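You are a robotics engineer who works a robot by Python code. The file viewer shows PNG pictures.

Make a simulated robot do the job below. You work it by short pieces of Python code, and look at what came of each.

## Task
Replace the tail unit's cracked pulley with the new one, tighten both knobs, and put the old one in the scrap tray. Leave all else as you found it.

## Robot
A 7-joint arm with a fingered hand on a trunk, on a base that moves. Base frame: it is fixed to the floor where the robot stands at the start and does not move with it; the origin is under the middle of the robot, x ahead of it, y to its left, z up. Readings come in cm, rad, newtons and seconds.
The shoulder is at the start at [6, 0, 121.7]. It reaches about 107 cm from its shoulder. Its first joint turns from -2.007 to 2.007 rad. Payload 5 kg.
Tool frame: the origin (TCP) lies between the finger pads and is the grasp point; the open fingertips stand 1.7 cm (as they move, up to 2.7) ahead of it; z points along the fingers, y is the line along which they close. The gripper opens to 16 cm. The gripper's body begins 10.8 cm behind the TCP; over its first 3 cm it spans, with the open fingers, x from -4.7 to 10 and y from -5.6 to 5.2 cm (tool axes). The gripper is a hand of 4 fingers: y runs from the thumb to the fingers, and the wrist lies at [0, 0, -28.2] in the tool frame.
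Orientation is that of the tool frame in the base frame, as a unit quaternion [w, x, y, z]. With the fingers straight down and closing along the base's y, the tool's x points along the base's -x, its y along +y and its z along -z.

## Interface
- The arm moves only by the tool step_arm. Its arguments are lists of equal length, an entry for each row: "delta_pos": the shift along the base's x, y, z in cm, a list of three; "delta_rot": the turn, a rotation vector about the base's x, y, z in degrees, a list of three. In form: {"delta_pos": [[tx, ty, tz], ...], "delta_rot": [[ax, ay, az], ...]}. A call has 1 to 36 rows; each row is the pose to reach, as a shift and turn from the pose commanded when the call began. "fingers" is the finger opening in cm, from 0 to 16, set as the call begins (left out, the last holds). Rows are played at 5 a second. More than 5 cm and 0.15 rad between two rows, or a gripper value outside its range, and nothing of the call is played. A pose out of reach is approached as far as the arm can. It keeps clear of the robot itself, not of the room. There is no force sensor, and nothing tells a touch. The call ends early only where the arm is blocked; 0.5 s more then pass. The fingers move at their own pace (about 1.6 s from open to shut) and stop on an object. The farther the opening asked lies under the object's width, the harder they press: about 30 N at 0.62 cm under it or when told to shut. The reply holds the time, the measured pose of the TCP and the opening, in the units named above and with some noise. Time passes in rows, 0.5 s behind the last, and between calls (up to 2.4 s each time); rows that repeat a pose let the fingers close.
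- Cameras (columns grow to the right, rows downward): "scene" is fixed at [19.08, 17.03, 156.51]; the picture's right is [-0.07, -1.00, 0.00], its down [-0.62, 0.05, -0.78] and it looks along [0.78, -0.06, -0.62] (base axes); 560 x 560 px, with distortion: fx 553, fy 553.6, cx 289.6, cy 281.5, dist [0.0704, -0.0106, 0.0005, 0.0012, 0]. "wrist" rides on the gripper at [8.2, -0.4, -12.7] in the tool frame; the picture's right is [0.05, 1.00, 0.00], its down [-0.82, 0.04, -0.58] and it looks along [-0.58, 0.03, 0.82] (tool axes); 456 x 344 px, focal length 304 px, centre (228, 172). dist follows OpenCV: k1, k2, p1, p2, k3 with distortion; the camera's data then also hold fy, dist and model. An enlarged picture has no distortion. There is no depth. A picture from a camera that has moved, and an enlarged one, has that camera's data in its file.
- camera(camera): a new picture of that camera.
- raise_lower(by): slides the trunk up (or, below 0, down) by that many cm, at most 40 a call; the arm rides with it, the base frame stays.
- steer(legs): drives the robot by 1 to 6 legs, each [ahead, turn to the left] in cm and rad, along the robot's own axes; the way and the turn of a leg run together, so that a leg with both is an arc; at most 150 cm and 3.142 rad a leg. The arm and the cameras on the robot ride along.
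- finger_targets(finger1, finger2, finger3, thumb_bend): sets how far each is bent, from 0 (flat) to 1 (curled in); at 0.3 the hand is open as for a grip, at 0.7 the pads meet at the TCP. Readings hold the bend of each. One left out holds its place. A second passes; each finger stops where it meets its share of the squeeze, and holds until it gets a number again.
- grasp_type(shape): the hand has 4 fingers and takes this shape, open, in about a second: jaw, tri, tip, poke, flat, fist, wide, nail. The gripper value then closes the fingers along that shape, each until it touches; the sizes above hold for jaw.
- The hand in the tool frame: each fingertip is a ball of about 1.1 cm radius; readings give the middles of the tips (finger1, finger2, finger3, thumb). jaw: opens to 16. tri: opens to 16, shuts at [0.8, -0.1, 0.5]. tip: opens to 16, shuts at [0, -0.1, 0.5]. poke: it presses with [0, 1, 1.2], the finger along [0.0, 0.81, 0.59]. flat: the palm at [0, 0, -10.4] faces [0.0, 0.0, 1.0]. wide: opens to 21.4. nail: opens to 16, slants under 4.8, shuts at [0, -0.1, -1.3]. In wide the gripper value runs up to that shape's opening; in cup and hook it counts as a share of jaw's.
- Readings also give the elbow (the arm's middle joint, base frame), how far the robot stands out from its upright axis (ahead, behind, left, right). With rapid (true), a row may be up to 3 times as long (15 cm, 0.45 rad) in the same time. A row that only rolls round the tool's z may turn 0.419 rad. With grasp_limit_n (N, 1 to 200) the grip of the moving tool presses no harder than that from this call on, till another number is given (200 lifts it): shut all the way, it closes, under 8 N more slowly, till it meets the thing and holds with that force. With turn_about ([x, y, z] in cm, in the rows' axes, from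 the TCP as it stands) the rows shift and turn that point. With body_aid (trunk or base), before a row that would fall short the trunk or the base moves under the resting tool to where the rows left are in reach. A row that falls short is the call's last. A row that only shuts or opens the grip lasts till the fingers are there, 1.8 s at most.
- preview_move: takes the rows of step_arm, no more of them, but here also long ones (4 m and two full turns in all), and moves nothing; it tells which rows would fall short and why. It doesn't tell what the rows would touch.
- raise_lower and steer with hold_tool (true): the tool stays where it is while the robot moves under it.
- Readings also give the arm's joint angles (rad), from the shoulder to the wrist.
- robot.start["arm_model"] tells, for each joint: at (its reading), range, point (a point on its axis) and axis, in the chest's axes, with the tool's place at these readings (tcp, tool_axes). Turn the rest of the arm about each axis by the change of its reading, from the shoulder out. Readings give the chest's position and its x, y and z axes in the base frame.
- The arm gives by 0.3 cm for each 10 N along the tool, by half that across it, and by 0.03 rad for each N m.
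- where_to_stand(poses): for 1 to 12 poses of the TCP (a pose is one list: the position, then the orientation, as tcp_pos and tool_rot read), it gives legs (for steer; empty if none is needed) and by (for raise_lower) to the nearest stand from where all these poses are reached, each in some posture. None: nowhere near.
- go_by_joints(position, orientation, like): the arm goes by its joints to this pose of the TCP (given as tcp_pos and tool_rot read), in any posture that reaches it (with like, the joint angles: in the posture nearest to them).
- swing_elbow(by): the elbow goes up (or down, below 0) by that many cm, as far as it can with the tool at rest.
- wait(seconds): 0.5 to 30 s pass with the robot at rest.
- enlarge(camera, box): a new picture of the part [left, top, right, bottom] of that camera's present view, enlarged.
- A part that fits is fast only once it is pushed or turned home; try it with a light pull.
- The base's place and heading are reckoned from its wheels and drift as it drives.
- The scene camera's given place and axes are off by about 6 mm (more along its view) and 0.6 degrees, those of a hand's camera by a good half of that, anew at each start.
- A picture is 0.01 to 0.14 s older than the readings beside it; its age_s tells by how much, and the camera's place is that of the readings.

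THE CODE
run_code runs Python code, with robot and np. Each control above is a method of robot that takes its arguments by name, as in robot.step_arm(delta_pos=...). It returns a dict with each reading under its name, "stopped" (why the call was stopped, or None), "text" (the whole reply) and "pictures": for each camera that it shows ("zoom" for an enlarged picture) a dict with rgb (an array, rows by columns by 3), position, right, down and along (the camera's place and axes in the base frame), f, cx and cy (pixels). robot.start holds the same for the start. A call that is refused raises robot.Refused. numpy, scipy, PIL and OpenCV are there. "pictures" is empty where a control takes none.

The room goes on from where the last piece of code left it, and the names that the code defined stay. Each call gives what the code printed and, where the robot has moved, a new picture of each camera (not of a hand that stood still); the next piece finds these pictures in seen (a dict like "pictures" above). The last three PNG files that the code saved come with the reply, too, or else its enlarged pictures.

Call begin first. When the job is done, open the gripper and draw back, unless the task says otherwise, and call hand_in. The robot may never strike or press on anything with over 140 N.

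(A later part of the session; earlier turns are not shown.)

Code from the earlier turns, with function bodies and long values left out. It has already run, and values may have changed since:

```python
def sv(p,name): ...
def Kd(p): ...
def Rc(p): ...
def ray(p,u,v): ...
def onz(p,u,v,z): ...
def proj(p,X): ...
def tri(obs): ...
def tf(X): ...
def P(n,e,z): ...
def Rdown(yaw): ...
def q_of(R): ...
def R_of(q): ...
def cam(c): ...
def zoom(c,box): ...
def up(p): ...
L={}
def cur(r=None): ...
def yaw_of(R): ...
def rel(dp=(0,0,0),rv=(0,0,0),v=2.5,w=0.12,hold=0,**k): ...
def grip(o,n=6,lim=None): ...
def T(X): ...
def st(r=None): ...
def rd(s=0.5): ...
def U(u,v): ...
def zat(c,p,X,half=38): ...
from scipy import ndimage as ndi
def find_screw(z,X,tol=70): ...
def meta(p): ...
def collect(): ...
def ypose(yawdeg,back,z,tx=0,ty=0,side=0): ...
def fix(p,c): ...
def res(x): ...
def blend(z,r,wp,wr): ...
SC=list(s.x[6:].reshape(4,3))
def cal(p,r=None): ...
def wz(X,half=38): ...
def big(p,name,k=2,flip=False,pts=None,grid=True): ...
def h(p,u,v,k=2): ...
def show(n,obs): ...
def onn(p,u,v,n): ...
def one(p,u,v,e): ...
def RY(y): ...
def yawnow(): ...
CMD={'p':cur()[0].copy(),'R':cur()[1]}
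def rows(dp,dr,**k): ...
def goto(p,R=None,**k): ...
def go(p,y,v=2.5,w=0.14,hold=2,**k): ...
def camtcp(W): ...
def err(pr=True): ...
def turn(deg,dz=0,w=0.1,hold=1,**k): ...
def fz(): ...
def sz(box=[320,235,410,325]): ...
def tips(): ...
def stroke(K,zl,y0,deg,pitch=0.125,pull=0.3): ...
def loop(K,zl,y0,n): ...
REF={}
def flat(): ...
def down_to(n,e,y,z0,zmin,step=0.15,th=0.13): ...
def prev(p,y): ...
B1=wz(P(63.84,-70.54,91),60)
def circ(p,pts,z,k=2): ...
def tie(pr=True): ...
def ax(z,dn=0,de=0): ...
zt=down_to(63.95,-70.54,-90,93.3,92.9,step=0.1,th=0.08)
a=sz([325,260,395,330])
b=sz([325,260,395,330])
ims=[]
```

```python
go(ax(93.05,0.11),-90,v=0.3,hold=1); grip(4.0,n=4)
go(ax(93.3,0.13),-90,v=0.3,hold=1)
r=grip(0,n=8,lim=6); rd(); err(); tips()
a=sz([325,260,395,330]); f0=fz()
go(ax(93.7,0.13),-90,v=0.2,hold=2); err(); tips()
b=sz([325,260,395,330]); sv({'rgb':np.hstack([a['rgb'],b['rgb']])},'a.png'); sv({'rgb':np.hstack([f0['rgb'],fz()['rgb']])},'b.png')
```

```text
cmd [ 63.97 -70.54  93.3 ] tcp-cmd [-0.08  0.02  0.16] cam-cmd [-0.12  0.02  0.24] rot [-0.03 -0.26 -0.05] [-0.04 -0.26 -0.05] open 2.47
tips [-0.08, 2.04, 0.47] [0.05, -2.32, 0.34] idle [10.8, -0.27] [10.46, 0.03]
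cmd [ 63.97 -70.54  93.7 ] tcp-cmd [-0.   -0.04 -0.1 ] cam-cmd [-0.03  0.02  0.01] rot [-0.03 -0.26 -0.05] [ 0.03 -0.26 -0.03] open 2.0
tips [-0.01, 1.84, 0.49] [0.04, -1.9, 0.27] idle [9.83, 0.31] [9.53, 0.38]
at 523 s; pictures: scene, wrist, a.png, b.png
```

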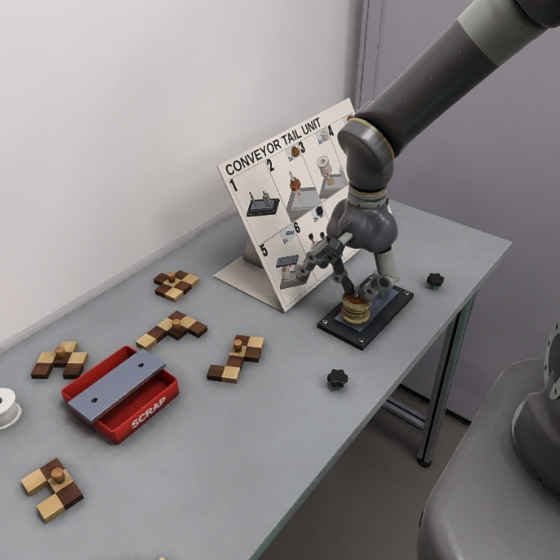

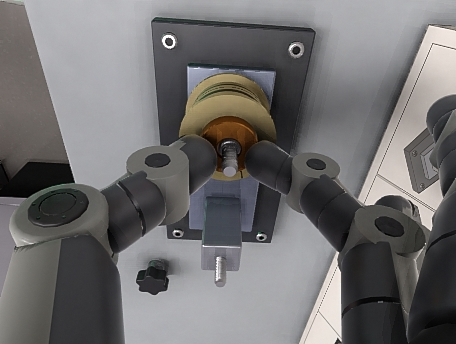

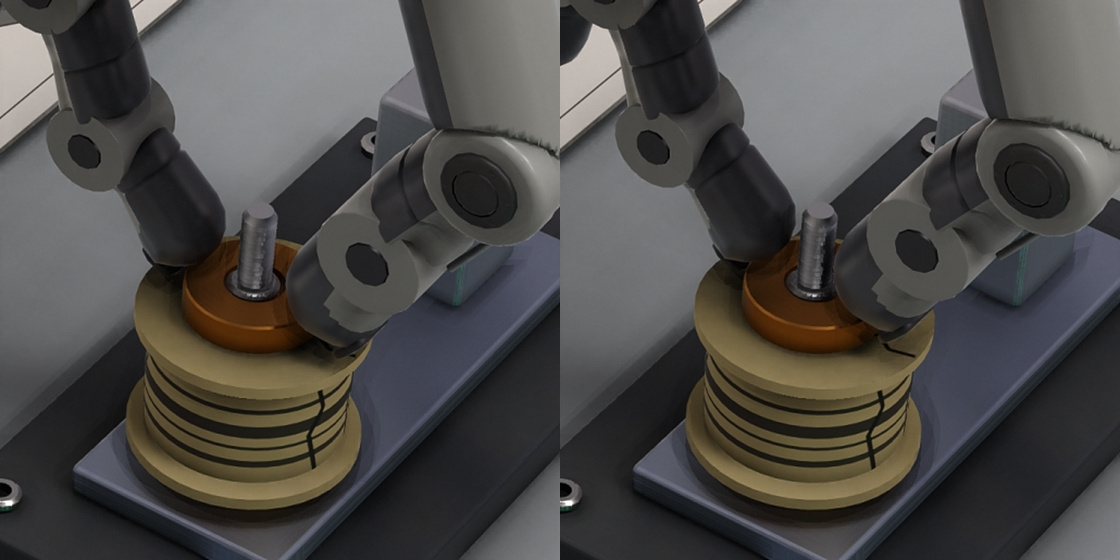

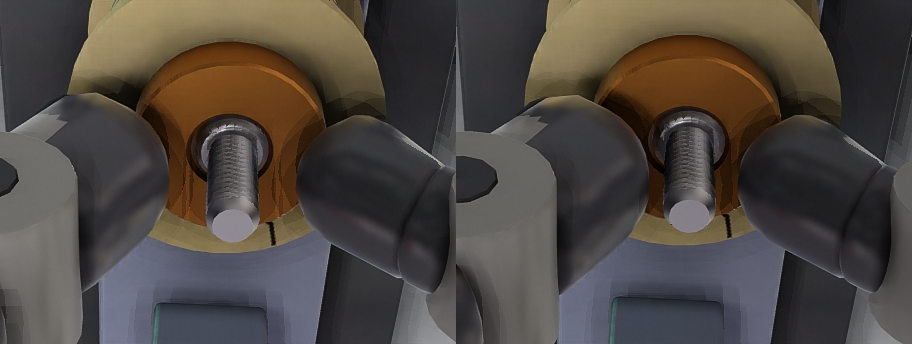

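```python
grip(4.5,n=4); go(ax(100,0.11),-90)
r=robot.grasp_type(shape='nail'); L['r']=r
go(ax(100,0.11),-60)
ims=[];ims2=[]
for o in (4.6,3.2):
    r=grip(o,n=10,lim=30); tips(); print(r['opening'])
    ims.append(sz([335,225,405,295])['rgb']); ims2.append(fz()['rgb'])
sv({'rgb':np.hstack(ims)},'a.png'); sv({'rgb':np.hstack(ims2)},'b.png')
```

```text
tips [-0.02, 3.29, -1.25] [-0.02, -3.66, -1.37] idle [12.21, -1.23] [12.42, -1.49]
4.73
tips [-0.01, 2.62, -1.14] [0.01, -2.89, -1.42] idle [12.32, -1.27] [12.2, -1.15]
3.24
at 535 s; pictures: scene, wrist, a.png, b.png
```

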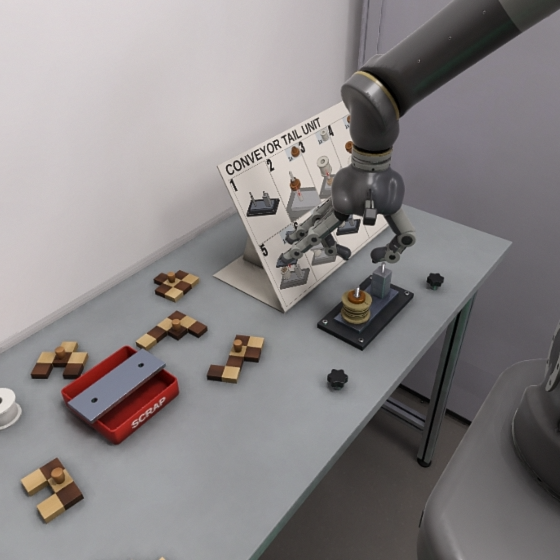

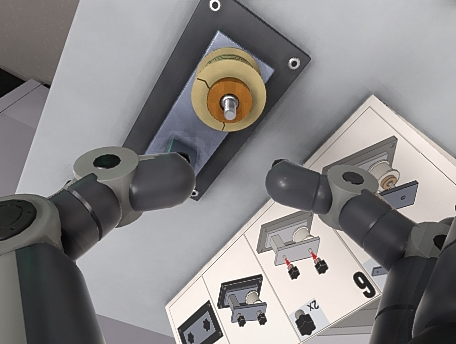

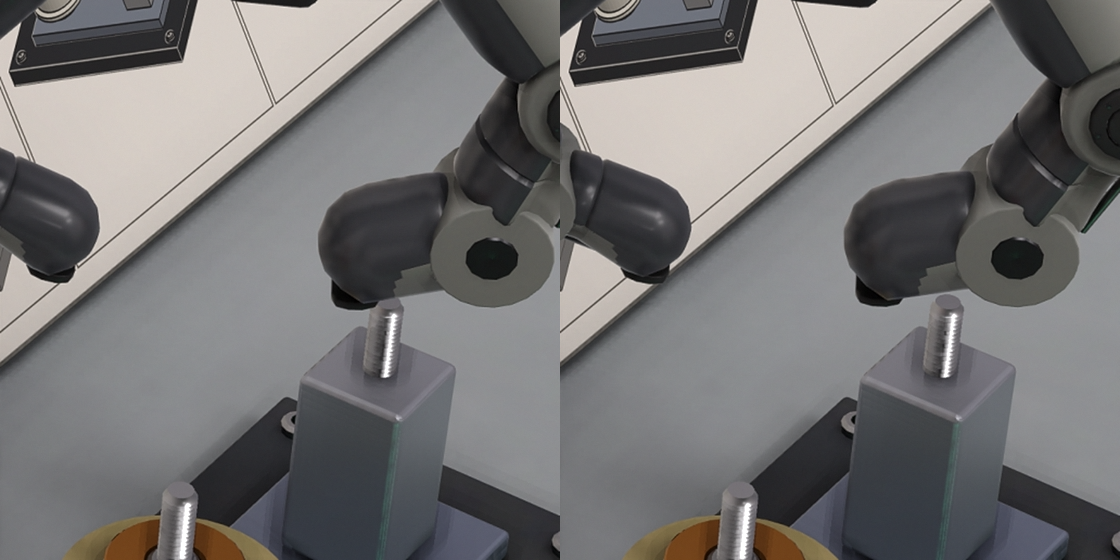

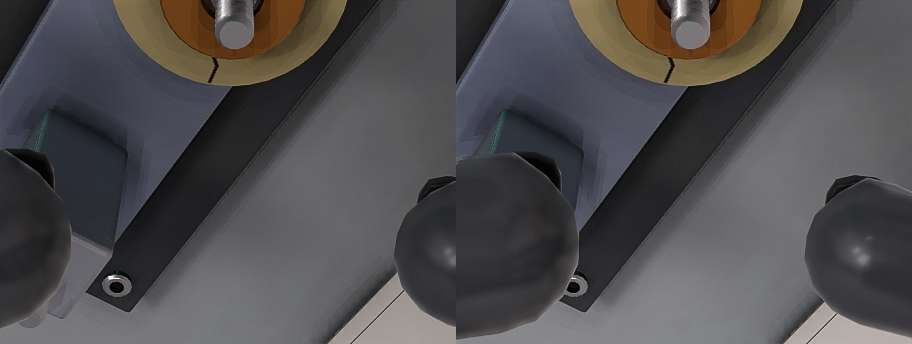

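```python
grip(3.8,n=5); go(ax(97,0.13),-90); go(ax(92.4,0.13),-90,v=1); err(); tips()
zt=down_to(63.97,-70.54,-90,92.0,91.3,step=0.1,th=0.09); print(zt)
a=sz([325,260,395,330]); f0=fz()
sv(a,'a.png'); big(f0,'b.png')
```

```text
cmd [ 63.97 -70.54  92.4 ] tcp-cmd [-0.02  0.06  0.01] cam-cmd [-0.06  0.11  0.06] rot [ 0.11  0.04 -0.05] [0.08 0.07 0.01] open 3.65
tips [0.06, 2.88, -1.25] [0.0, -3.08, -1.39] idle [12.32, -1.27] [12.2, -1.15]
cmd [ 63.97 -70.54  92.  ] tcp-cmd [-0.09  0.09 -0.02] cam-cmd [-0.25  0.03  0.03] rot [ 0.11  0.04 -0.05] [ 0.07  0.01 -0.11] open 3.65
cmd [ 63.97 -70.54  91.9 ] tcp-cmd [-0.09  0.03  0.  ] cam-cmd [-0.05  0.04 -0.02] rot [ 0.11  0.04 -0.05] [ 0.14 -0.    0.03] open 3.65
cmd [ 63.97 -70.54  91.8 ] tcp-cmd [-0.07 -0.13 -0.08] cam-cmd [-0.2  0.1  0.1] rot [ 0.11  0.04 -0.05] [0.1  0.03 0.01] open 3.65
cmd [ 63.97 -70.54  91.7 ] tcp-cmd [-0.04  0.08 -0.01] cam-cmd [-0.08  0.08 -0.11] rot [ 0.11  0.04 -0.05] [ 0.12  0.   -0.01] open 3.65
cmd [ 63.97 -70.54  91.6 ] tcp-cmd [-0.03  0.08 -0.09] cam-cmd [-0.22  0.07  0.02] rot [ 0.11  0.04 -0.05] [ 0.13 -0.06  0.05] open 3.65
cmd [ 63.97 -70.54  91.5 ] tcp-cmd [-0.04 -0.02 -0.04] cam-cmd [-0.19 -0.06 -0.06] rot [ 0.11  0.04 -0.05] [ 0.13 -0.09 -0.04] open 3.65
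cmd [ 63.97 -70.54  91.4 ] tcp-cmd [-0.15  0.02 -0.02] cam-cmd [-0.09  0.04  0.07] rot [ 0.11  0.04 -0.05] [ 0.08 -0.04  0.02] open 3.65
cmd [ 63.97 -70.54  91.3 ] tcp-cmd [-0.   -0.02  0.01] cam-cmd [-0.11  0.09 -0.04] rot [ 0.11  0.04 -0.05] [ 0.05 -0.03  0.07] open 3.65
None
at 543 s; pictures: scene, wrist, a.png, b.png
```

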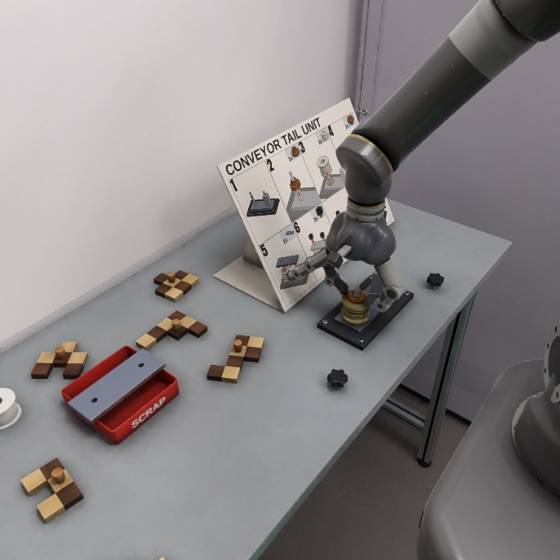

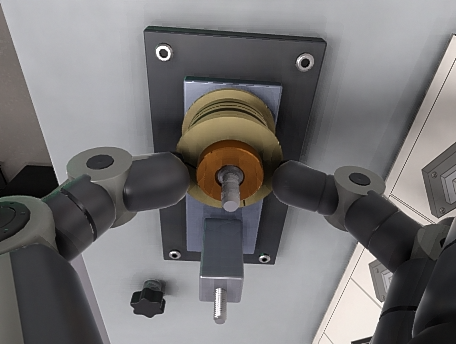

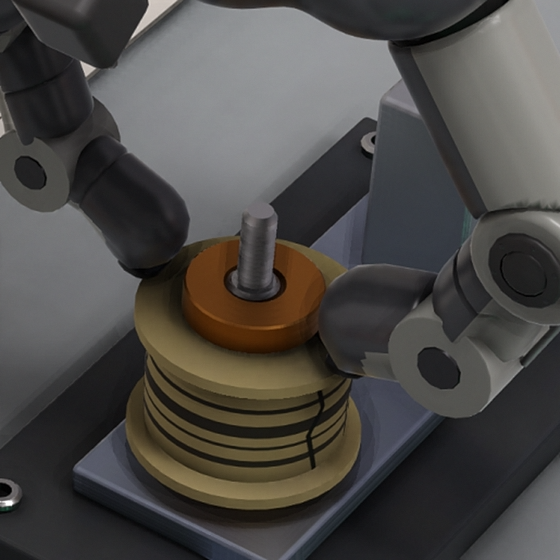

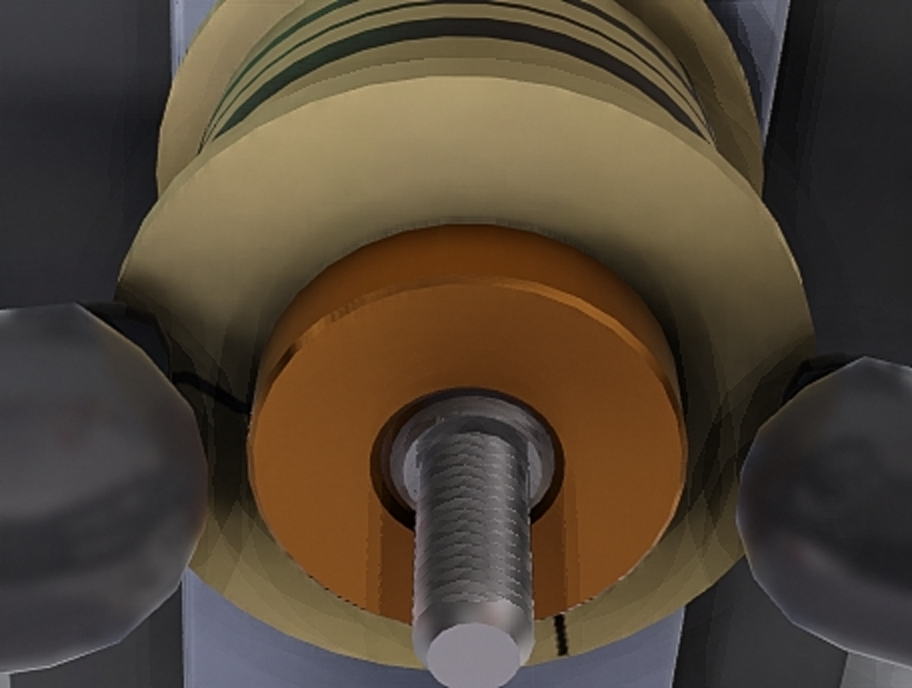

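```python
zt=down_to(63.97,-70.54,-90,91.2,91.0,step=0.1,th=0.07); print(zt); tips()
go(ax(91.3,0.13),-90,v=0.3,hold=1)
r=grip(0,n=8,lim=5); err(); tips()
a=sz([325,260,395,330]); f0=fz()
go(ax(91.8,0.13),-90,v=0.25,hold=2); err(); tips()
b=sz([325,260,395,330]); sv({'rgb':np.hstack([a['rgb'],b['rgb']])},'a.png'); sv({'rgb':np.hstack([f0['rgb'],fz()['rgb']])},'b.png')
```

```text
cmd [ 63.97 -70.54  91.2 ] tcp-cmd [ 0.03 -0.03  0.07] cam-cmd [-0.08  0.1   0.02] rot [ 0.15 -0.07 -0.05] [ 0.04 -0.09  0.08] open 3.75
cmd [ 63.97 -70.54  91.1 ] tcp-cmd [ 0.03 -0.03  0.19] cam-cmd [-0.09  0.09  0.14] rot [ 0.04 -0.11 -0.05] [ 0.04 -0.15  0.08] open 3.79
91.26715504439622
tips [0.06, 2.88, -1.25] [0.02, -3.25, -1.45] idle [12.32, -1.27] [12.2, -1.15]
cmd [ 63.97 -70.54  91.3 ] tcp-cmd [0.06 0.04 0.04] cam-cmd [-0.05  0.09 -0.02] rot [0.11 0.04 0.06] [0.05 0.01 0.09] open 2.68
tips [0.0, 2.27, -1.18] [-0.07, -2.71, -1.47] idle [10.14, 0.2] [10.35, 0.18]
cmd [ 63.97 -70.54  91.8 ] tcp-cmd [ 0.05  0.02 -0.03] cam-cmd [-0.13  0.11  0.05] rot [ 0.11  0.04 -0.05] [ 0.13 -0.07  0.05] open 2.4
tips [-0.02, 2.15, -1.19] [-0.01, -2.66, -1.31] idle [10.06, 0.18] [10.02, 0.21]
at 548 s; pictures: scene, wrist, a.png, b.png
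```

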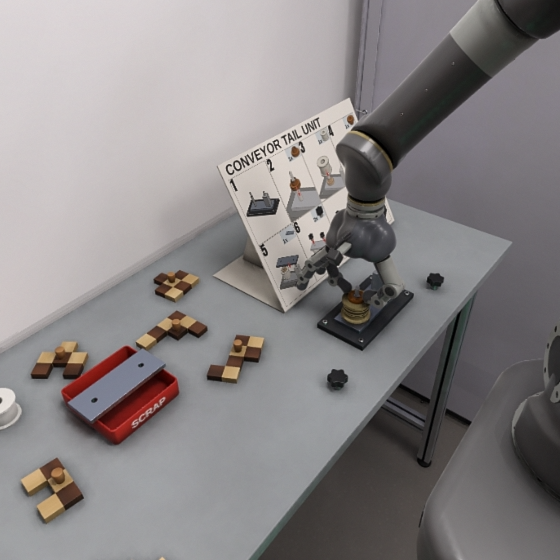

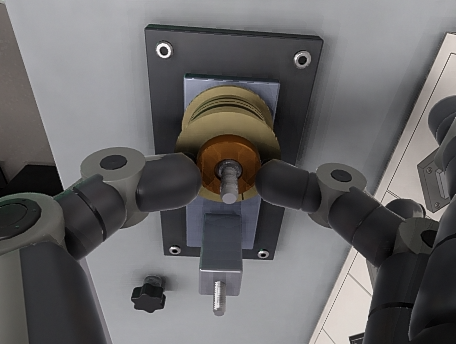

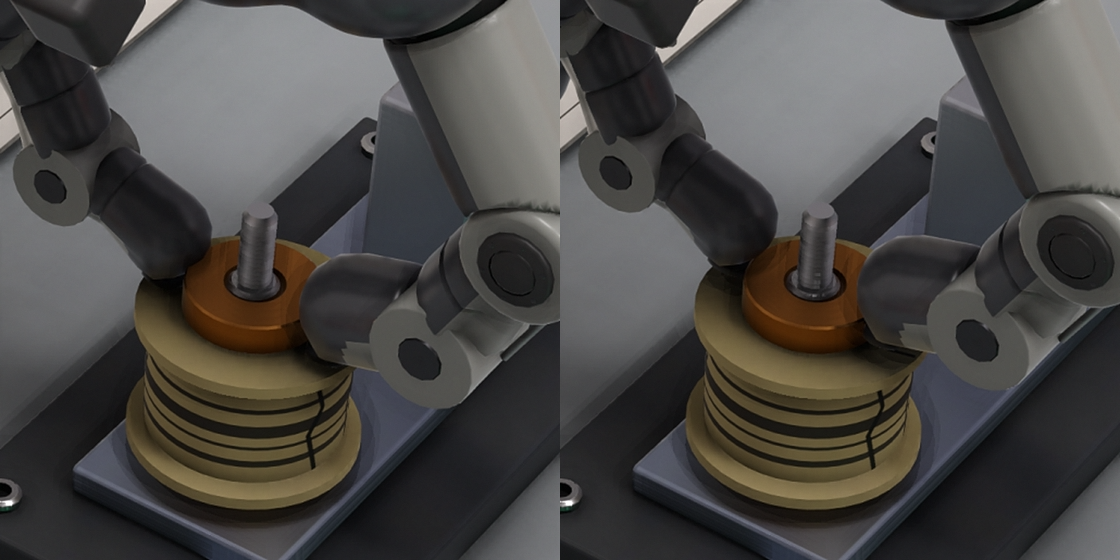

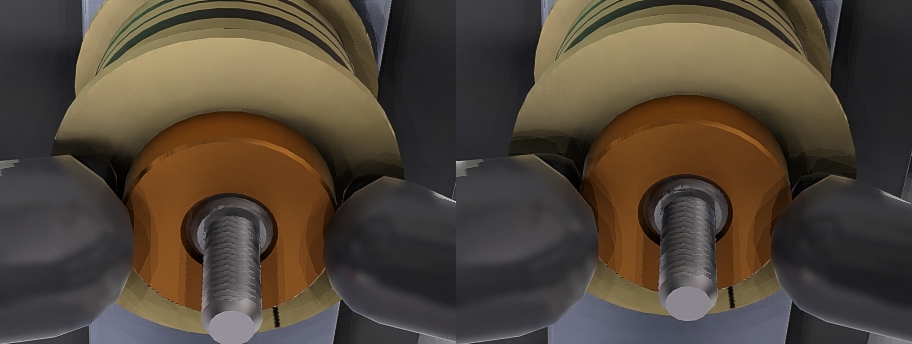

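```python
go(ax(91.95,0.13),-90,v=0.15,hold=2); err(); tips(); a=sz([325,260,395,330]); f0=fz()
go(ax(92.15,0.13),-90,v=0.15,hold=2); err(); tips()
b=sz([325,260,395,330]); sv({'rgb':np.hstack([a['rgb'],b['rgb']])},'a.png'); sv({'rgb':np.hstack([f0['rgb'],fz()['rgb']])},'b.png')
```

```text
cmd [ 63.97 -70.54  91.95] tcp-cmd [ 0.05  0.1  -0.1 ] cam-cmd [-0.12  0.13  0.11] rot [ 0.11  0.04 -0.05] [ 0.11 -0.02 -0.09] open 2.27
tips [0.02, 2.05, -1.21] [-0.01, -2.66, -1.31] idle [10.06, 0.18] [10.02, 0.21]
cmd [ 63.97 -70.54  92.15] tcp-cmd [-0.11  0.02 -0.12] cam-cmd [-0.04  0.03 -0.02] rot [ 0.11  0.04 -0.05] [ 0.08 -0.03  0.1 ] open 2.2
tips [0.02, 2.05, -1.21] [0.03, -2.47, -1.41] idle [10.06, 0.18] [10.02, 0.21]
at 551 s; pictures: scene, wrist, a.png, b.png
```

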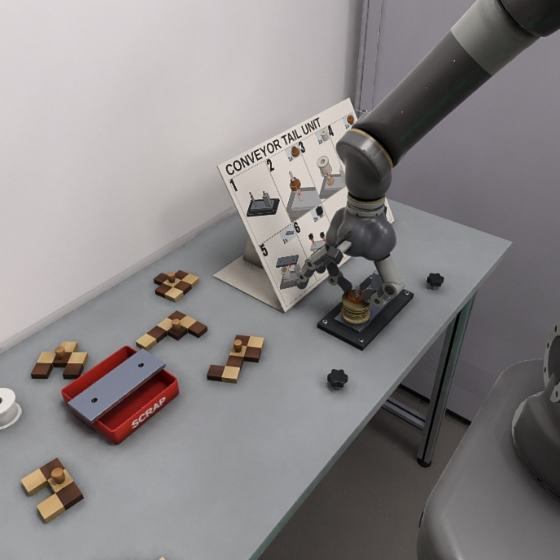

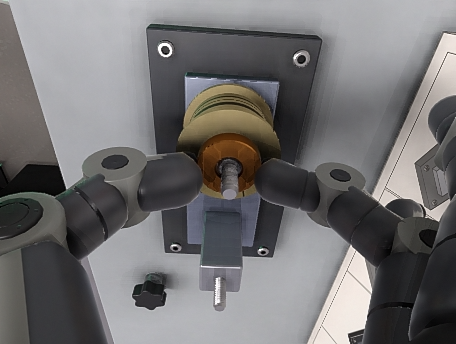

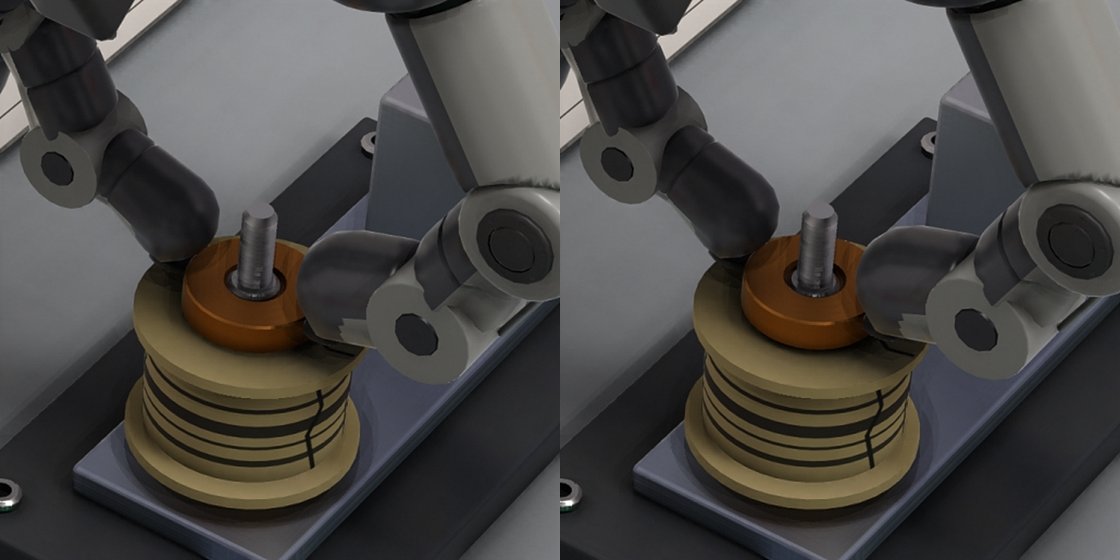

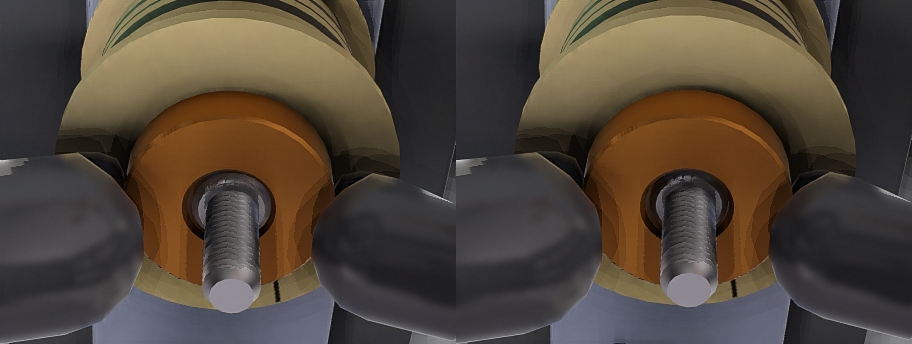

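```python
go(ax(93.0,0.13),-90,v=0.3,hold=2); err(); tips(); a=sz([325,255,395,325]); f0=fz()
rd(4); b=sz([325,255,395,325]); f1=fz()
go(ax(93.9,0.13),-90,v=0.3,hold=2); err(); tips(); c=sz([325,255,395,325]); f2=fz()
sv({'rgb':np.hstack([a['rgb'],b['rgb'],c['rgb']])},'a.png'); sv({'rgb':np.hstack([f0['rgb'],f1['rgb'],f2['rgb']])},'b.png')
```

```text
cmd [ 63.97 -70.54  93.  ] tcp-cmd [-0.12 -0.21 -0.03] cam-cmd [-0.03  0.03  0.03] rot [ 0.15 -0.07 -0.05] [ 0.18 -0.09 -0.02] open 2.17
tips [0.02, 2.05, -1.21] [0.03, -2.47, -1.41] idle [10.06, 0.18] [10.02, 0.21]
cmd [ 63.97 -70.54  93.9 ] tcp-cmd [-0.13 -0.04 -0.09] cam-cmd [-0.1   0.03 -0.1 ] rot [ 0.11  0.04 -0.05] [ 0.13 -0.23  0.01] open 2.17
tips [0.02, 2.05, -1.21] [0.03, -2.47, -1.41] idle [10.06, 0.18] [10.02, 0.21]
at 557 s; pictures: scene, wrist, a.png, b.png
```

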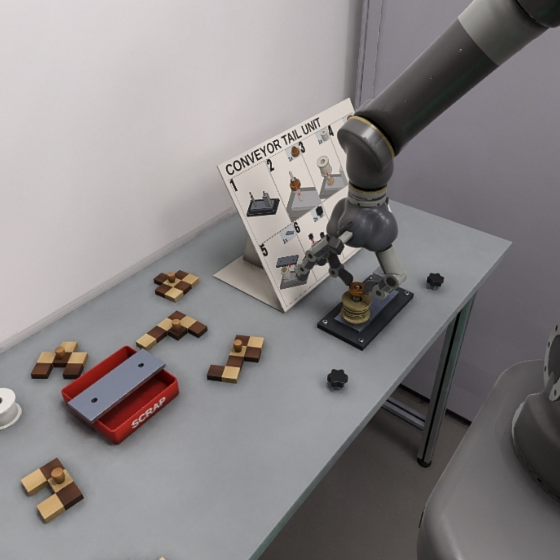

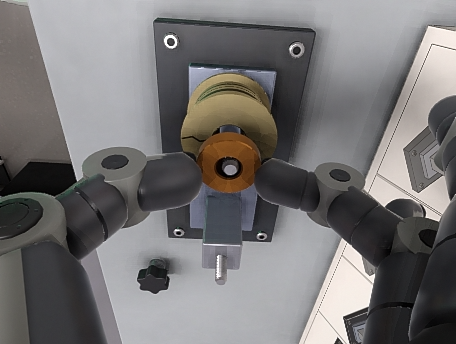

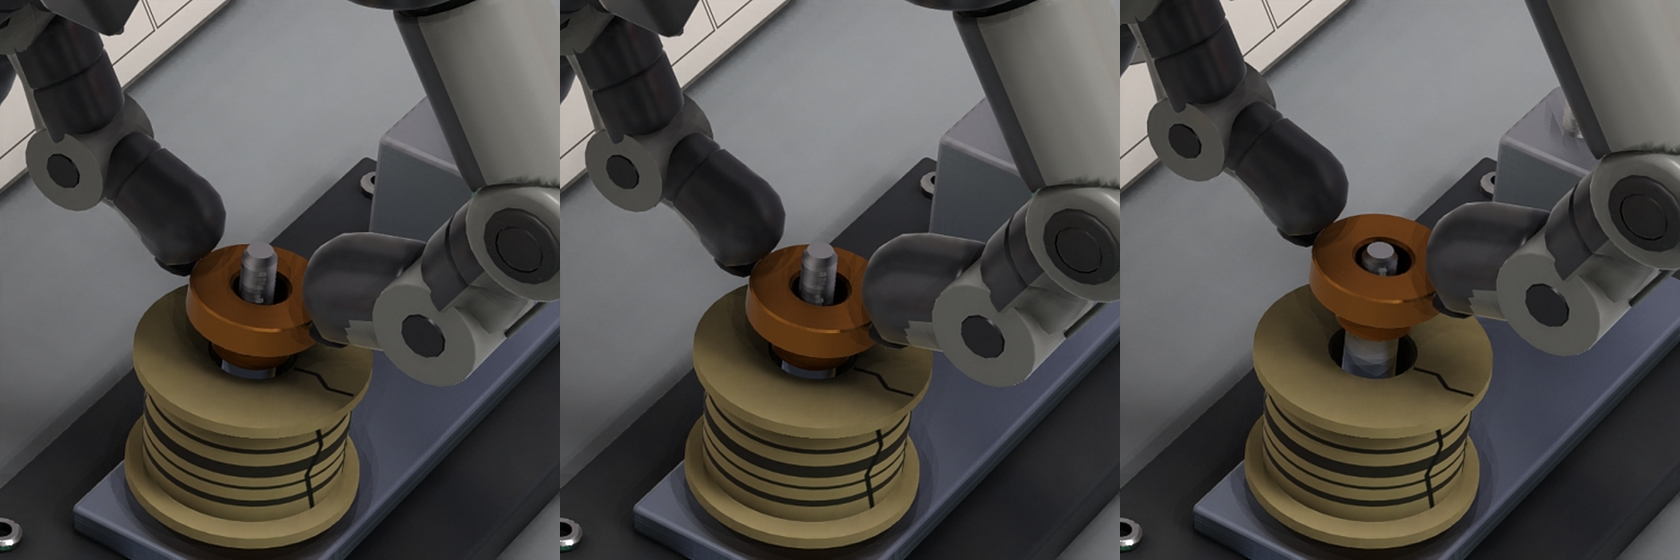

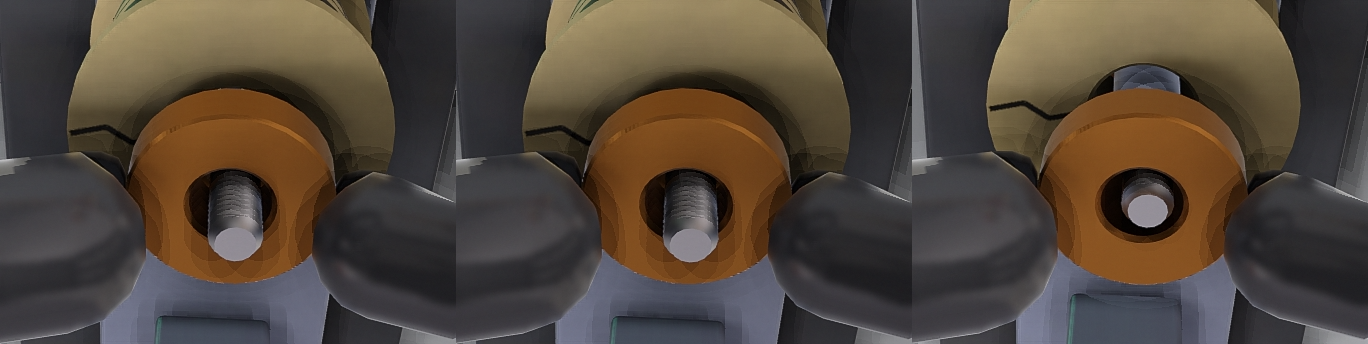

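```python
flat(); tips(); rd(1); f0=fz()
d=np.abs(f0['rgb'].astype(float)-f2['rgb'].astype(float))[80:290,130:340].mean(); print(d)
ims=[f0['rgb']]
if d<6:
    go(ax(95.2,0.13),-90,v=0.4,hold=1); ims.append(fz()['rgb'])
    go(ax(98.5,0.13),-90,v=0.6,hold=1); ims.append(fz()['rgb']); err()
sv({'rgb':np.hstack(ims)},'b.png'); sv(sz([325,245,395,315]),'a.png')
```

```text
tips [0.02, 2.05, -1.21] [0.03, -2.47, -1.41] idle [12.28, -1.26] [11.83, -0.97]
8.751065759637187
at 561 s; pictures: scene, wrist, b.png, a.png
```

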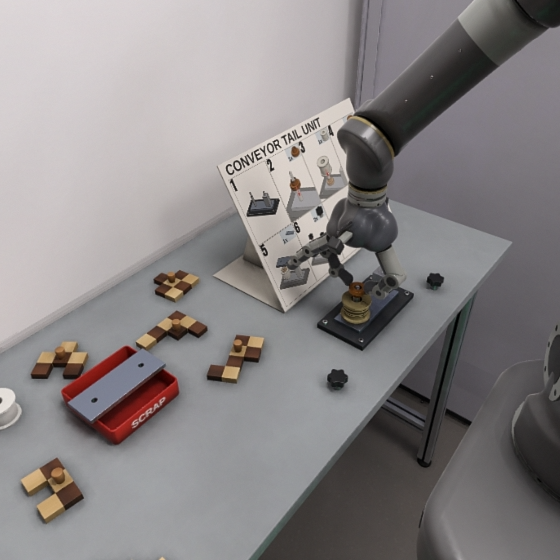

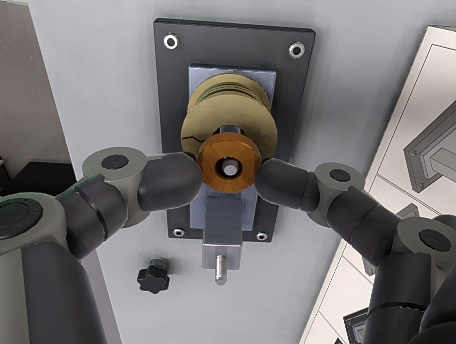

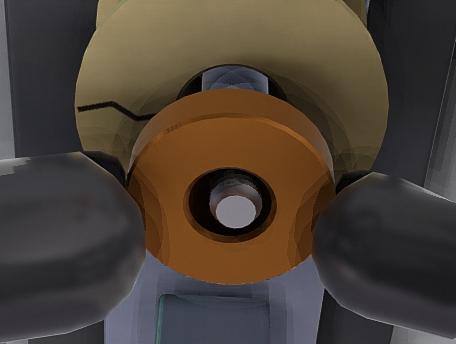

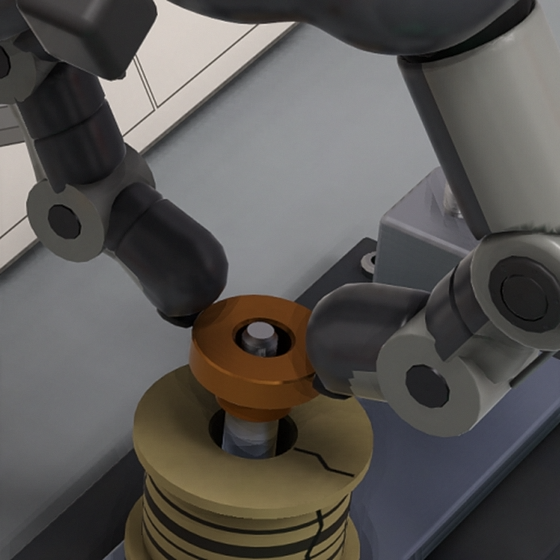

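```python
def ease(p,n=20,hold=1,y=None):
    dp=np.array(p)-CMD['p']; t=np.arange(1,n+1)/n; s_=list(t*t*(3-2*t))+[1]*hold
    rv=np.zeros(3) if y is None else np.degrees((RY(y)*CMD['R'].inv()).as_rotvec())
    return rows([dp*a for a in s_],[rv*a for a in s_])
ims=[]
go(ax(95.2,0.13),-90,v=0.4,hold=1); ims.append(fz()['rgb'])
go(ax(97.5,0.13),-90,v=0.5,hold=1); ims.append(fz()['rgb']); a=sz([325,245,395,315])
ease(P(60,-97,97.5),n=30); ims.append(fz()['rgb'])
ease(P(60,-97,87.6),n=16); ims.append(fz()['rgb']); err(); tips()
sv({'rgb':np.hstack(ims)},'b.png'); sv({'rgb':np.hstack([a['rgb'],sz([405,220,475,290])['rgb']])},'a.png')
```

```text
cmd [ 60.  -97.   87.6] tcp-cmd [-0.08 -0.07 -0.01] cam-cmd [-0.14 -0.01  0.04] rot [ 0.11  0.04 -0.05] [ 0.14 -0.08  0.06] open 13.64
tips [0.02, 2.05, -1.21] [0.03, -2.47, -1.41] idle [12.27, -1.36] [11.83, -0.97]
at 573 s; pictures: scene, wrist, b.png, a.png
```

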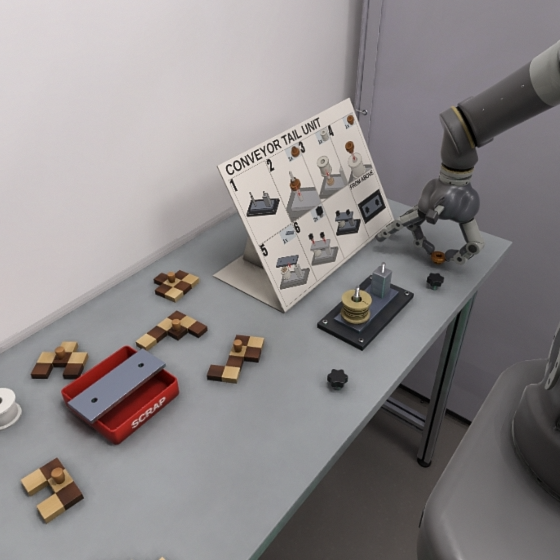

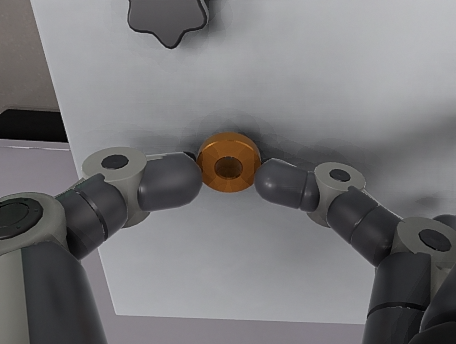

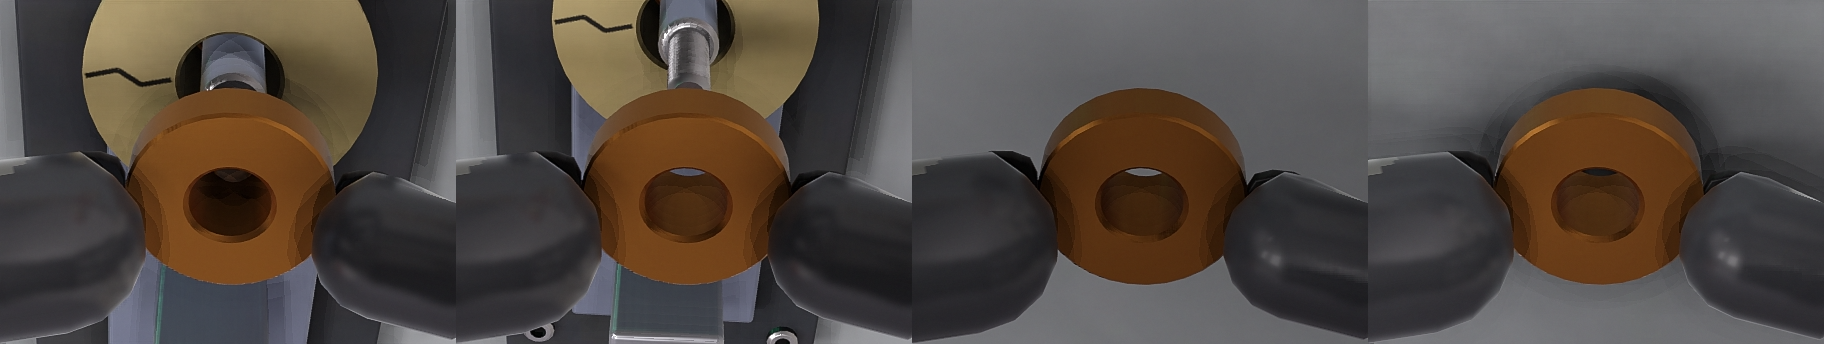

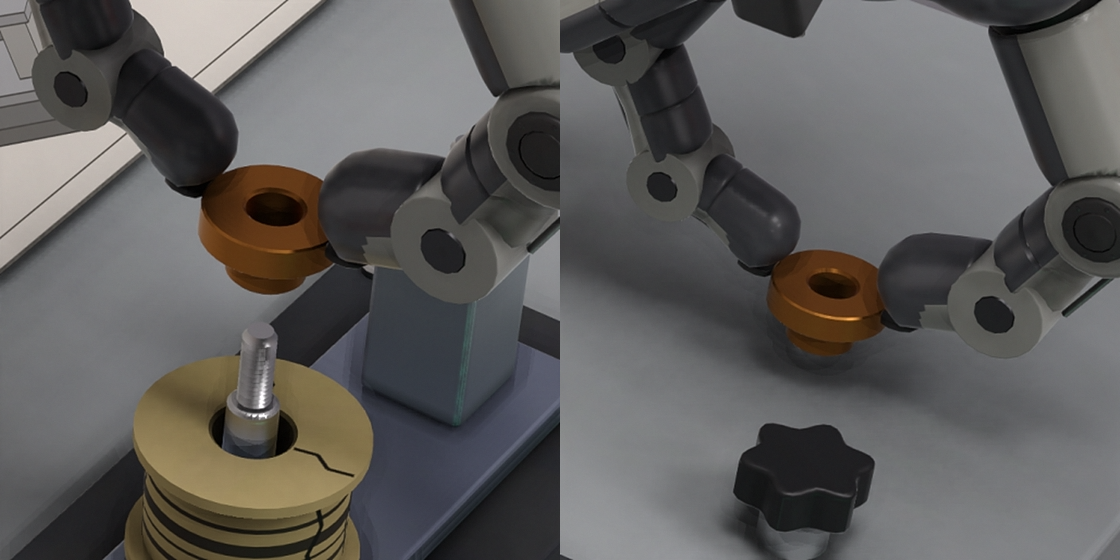

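```python
def orange(z):
    a=np.asarray(z['rgb']).astype(float); m=(a[...,0]>1.45*a[...,1])&(a[...,0]>2.5*a[...,2])&(a[...,0]>40)
    m=ndi.binary_opening(m,iterations=2); yy,xx=np.nonzero(ndi.binary_fill_holes(m)); return np.array([xx.mean(),yy.mean(),yy.min(),yy.max()]).round(1)
o0=orange(fz()); print(o0)
for zz in np.arange(87.0,86.19,-0.15):
    go(P(60,-97,zz),-90,v=0.3,hold=1); e=err(); o=orange(fz()); print(o)
    if (e[2]+e[5])/2>0.1 or abs(o[1]-o0[1])>1.5: break
sv(sz([405,220,475,290]),'a.png'); sv(fz(),'b.png')
```

```text
[231.3 187.9  89.  283. ]
cmd [ 60. -97.  87.] tcp-cmd [-0.01 -0.1   0.1 ] cam-cmd [-0.07  0.01  0.  ] rot [ 0.11  0.04 -0.05] [ 0.19 -0.04  0.07] open 13.64
[230.8 187.7  89.  283. ]
cmd [ 60.   -97.    86.85] tcp-cmd [-0.09 -0.14 -0.1 ] cam-cmd [-0.24 -0.12 -0.09] rot [ 0.11  0.04 -0.05] [0.17 0.05 0.02] open 13.64
[230.8 187.9  89.  283. ]
cmd [ 60.  -97.   86.7] tcp-cmd [-0.   -0.14 -0.06] cam-cmd [-0.16 -0.04  0.03] rot [ 0.11  0.04 -0.05] [ 0.12  0.01 -0.06] open 13.64
[230.8 188.1  89.  283. ]
cmd [ 60.   -97.    86.55] tcp-cmd [-0.03 -0.05  0.03] cam-cmd [-0.12 -0.09  0.05] rot [ 0.11  0.04 -0.05] [ 0.14 -0.02 -0.01] open 13.64
[230.7 188.7  89.  284. ]
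cmd [ 60.  -97.   86.4] tcp-cmd [-0.15 -0.09  0.17] cam-cmd [-0.21  0.1   0.22] rot [ 0.11  0.04 -0.05] [ 0.13 -0.02  0.02] open 13.64
[230.  189.9  90.  286. ]
at 576 s; pictures: scene, wrist, a.png, b.png
```

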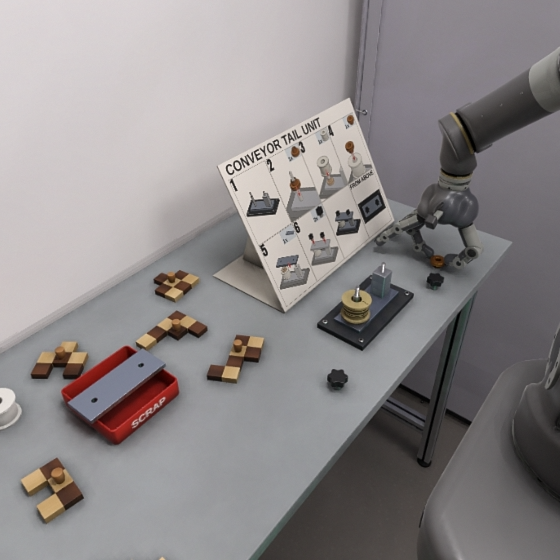

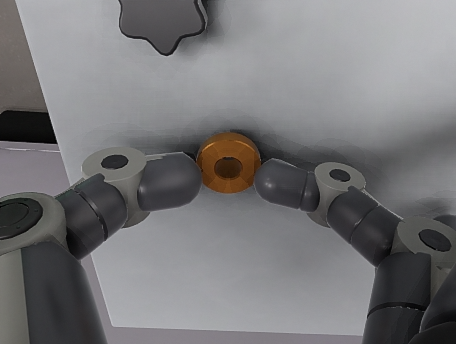

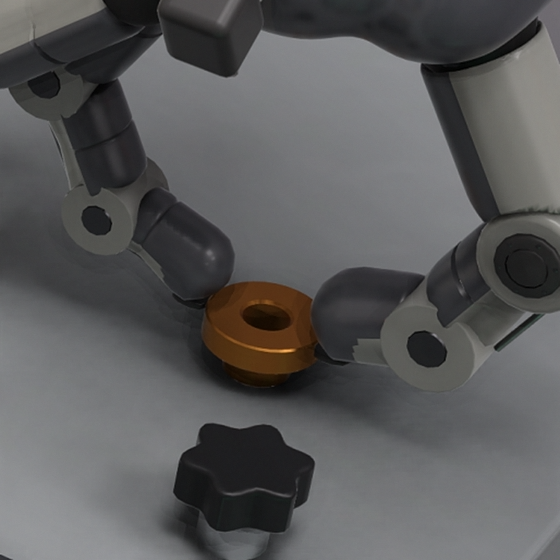

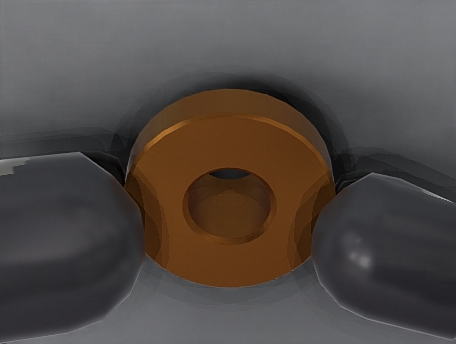

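```python
go(P(60,-97,86.53),-90,v=0.3,hold=1)
r=grip(4.5,n=6,lim=20); print(r['shape']); a=fz()
go(P(60,-97,90),-90,v=1,hold=0); go(P(60,-97,101),-90); b=sz([405,220,475,290])
r=robot.grasp_type(shape='tip'); L['r']=r; grip(7,n=5)
go(ax(101,-0.11),-270); go(ax(95,-0.11),-270); go(ax(90.4,-0.11),-270,v=1); err(); st()
r=grip(0,n=1,lim=12); flat(); err(); tips()
sv({'rgb':np.hstack([b['rgb'],sz([325,265,395,335])['rgb']])},'a.png'); REF['oldp']=(fz(),cam('wrist')); big(zoom('wrist',[138,80,318,216]),'b.png')
```

```text
nail
cmd [ 63.73 -70.54  90.4 ] tcp-cmd [0.04 0.07 0.02] cam-cmd [-0.08  0.03 -0.08] rot [-0.08  0.21  0.1 ] [-0.07  0.25  0.15] open 6.97
t 594.1 nez [ 63.77 -70.47  90.42] yaw-TH 90.1 zax [-0.004 -0.001 -1.   ] open 6.97 q [0.693, 0.621, 0.115, 2.016, -0.297, 0.597, 2.536] elb [ 43.7 -59.7 151. ]
cmd [ 63.73 -70.54  90.4 ] tcp-cmd [0.04 0.08 0.01] cam-cmd [-0.07  0.02 -0.09] rot [-0.08  0.21  0.1 ] [-0.08  0.24  0.15] open 12.52
tips [0.0, 3.05, 0.5] [0.0, -3.34, 0.47] idle [10.3, 0.15] [12.63, -1.54]
at 599 s; pictures: scene, wrist, a.png, b.png
```

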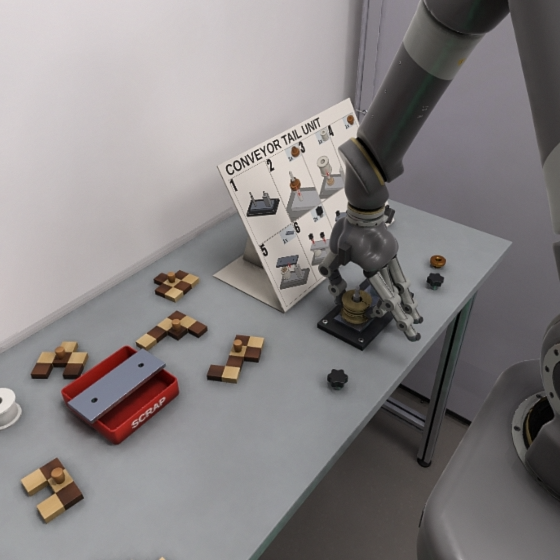

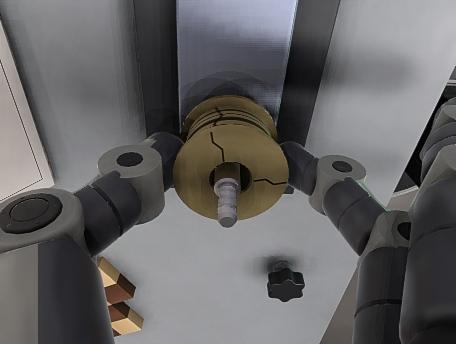

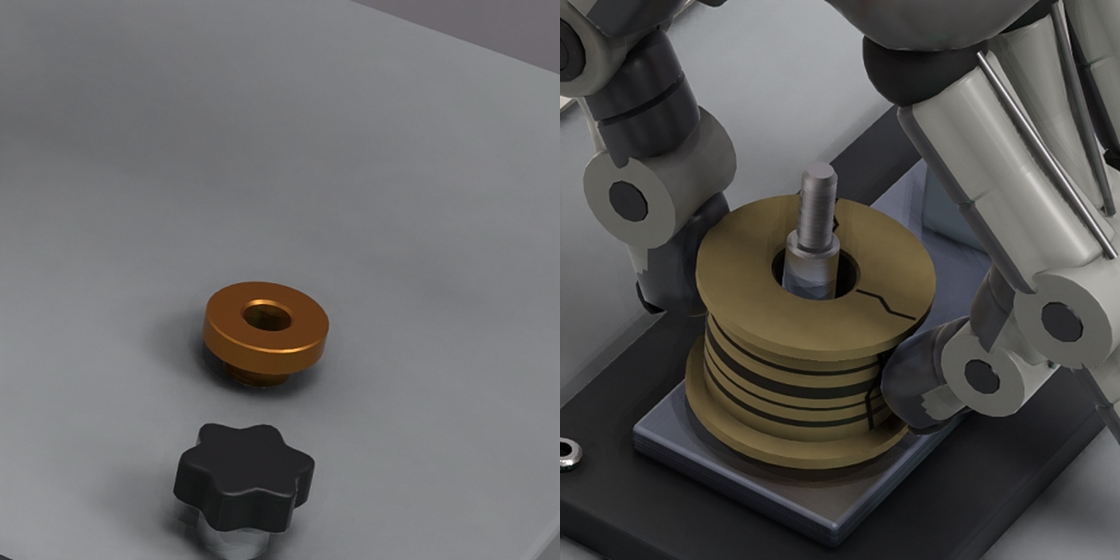

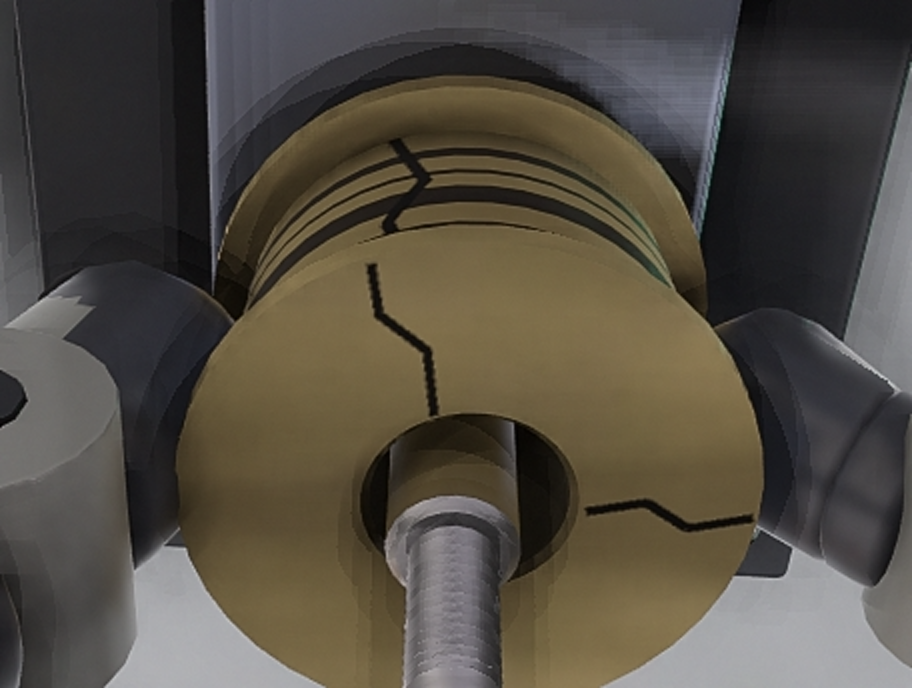

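```python
ims=[];REF['oldp_up']={}
for dz in (1.0,2.5,5.0,8.5):
    go(ax(90.4+dz,-0.11),-270,v=0.5,hold=1); err(); z=sz([315,250,400,335]); ims.append(z['rgb']); REF['oldp_up'][dz]=(z,cam('wrist'))
sv({'rgb':np.vstack([np.hstack(ims[:2]),np.hstack(ims[2:])])},'a.png'); tips()
```

```text
cmd [ 63.73 -70.54  91.4 ] tcp-cmd [-0.12  0.12 -0.08] cam-cmd [ 0.02 -0.01  0.01] rot [-0.08  0.21  0.1 ] [-0.1   0.12  0.11] open 12.51
cmd [ 63.73 -70.54  92.9 ] tcp-cmd [ 0.01 -0.08 -0.13] cam-cmd [0.02 0.18 0.06] rot [-0.08  0.21  0.21] [-0.02  0.25  0.15] open 12.51
cmd [ 63.73 -70.54  95.4 ] tcp-cmd [-0.06  0.05  0.01] cam-cmd [-0.06  0.02 -0.03] rot [-0.08  0.21  0.21] [-0.12  0.09  0.13] open 12.52
cmd [ 63.73 -70.54  98.9 ] tcp-cmd [-0.08  0.02 -0.14] cam-cmd [-0.04  0.22 -0.05] rot [-0.08  0.21  0.1 ] [-0.13  0.21  0.09] open 12.52
tips [0.0, 3.05, 0.5] [0.0, -3.34, 0.47] idle [10.3, 0.15] [12.63, -1.54]
at 604 s; pictures: scene, wrist, a.png
```

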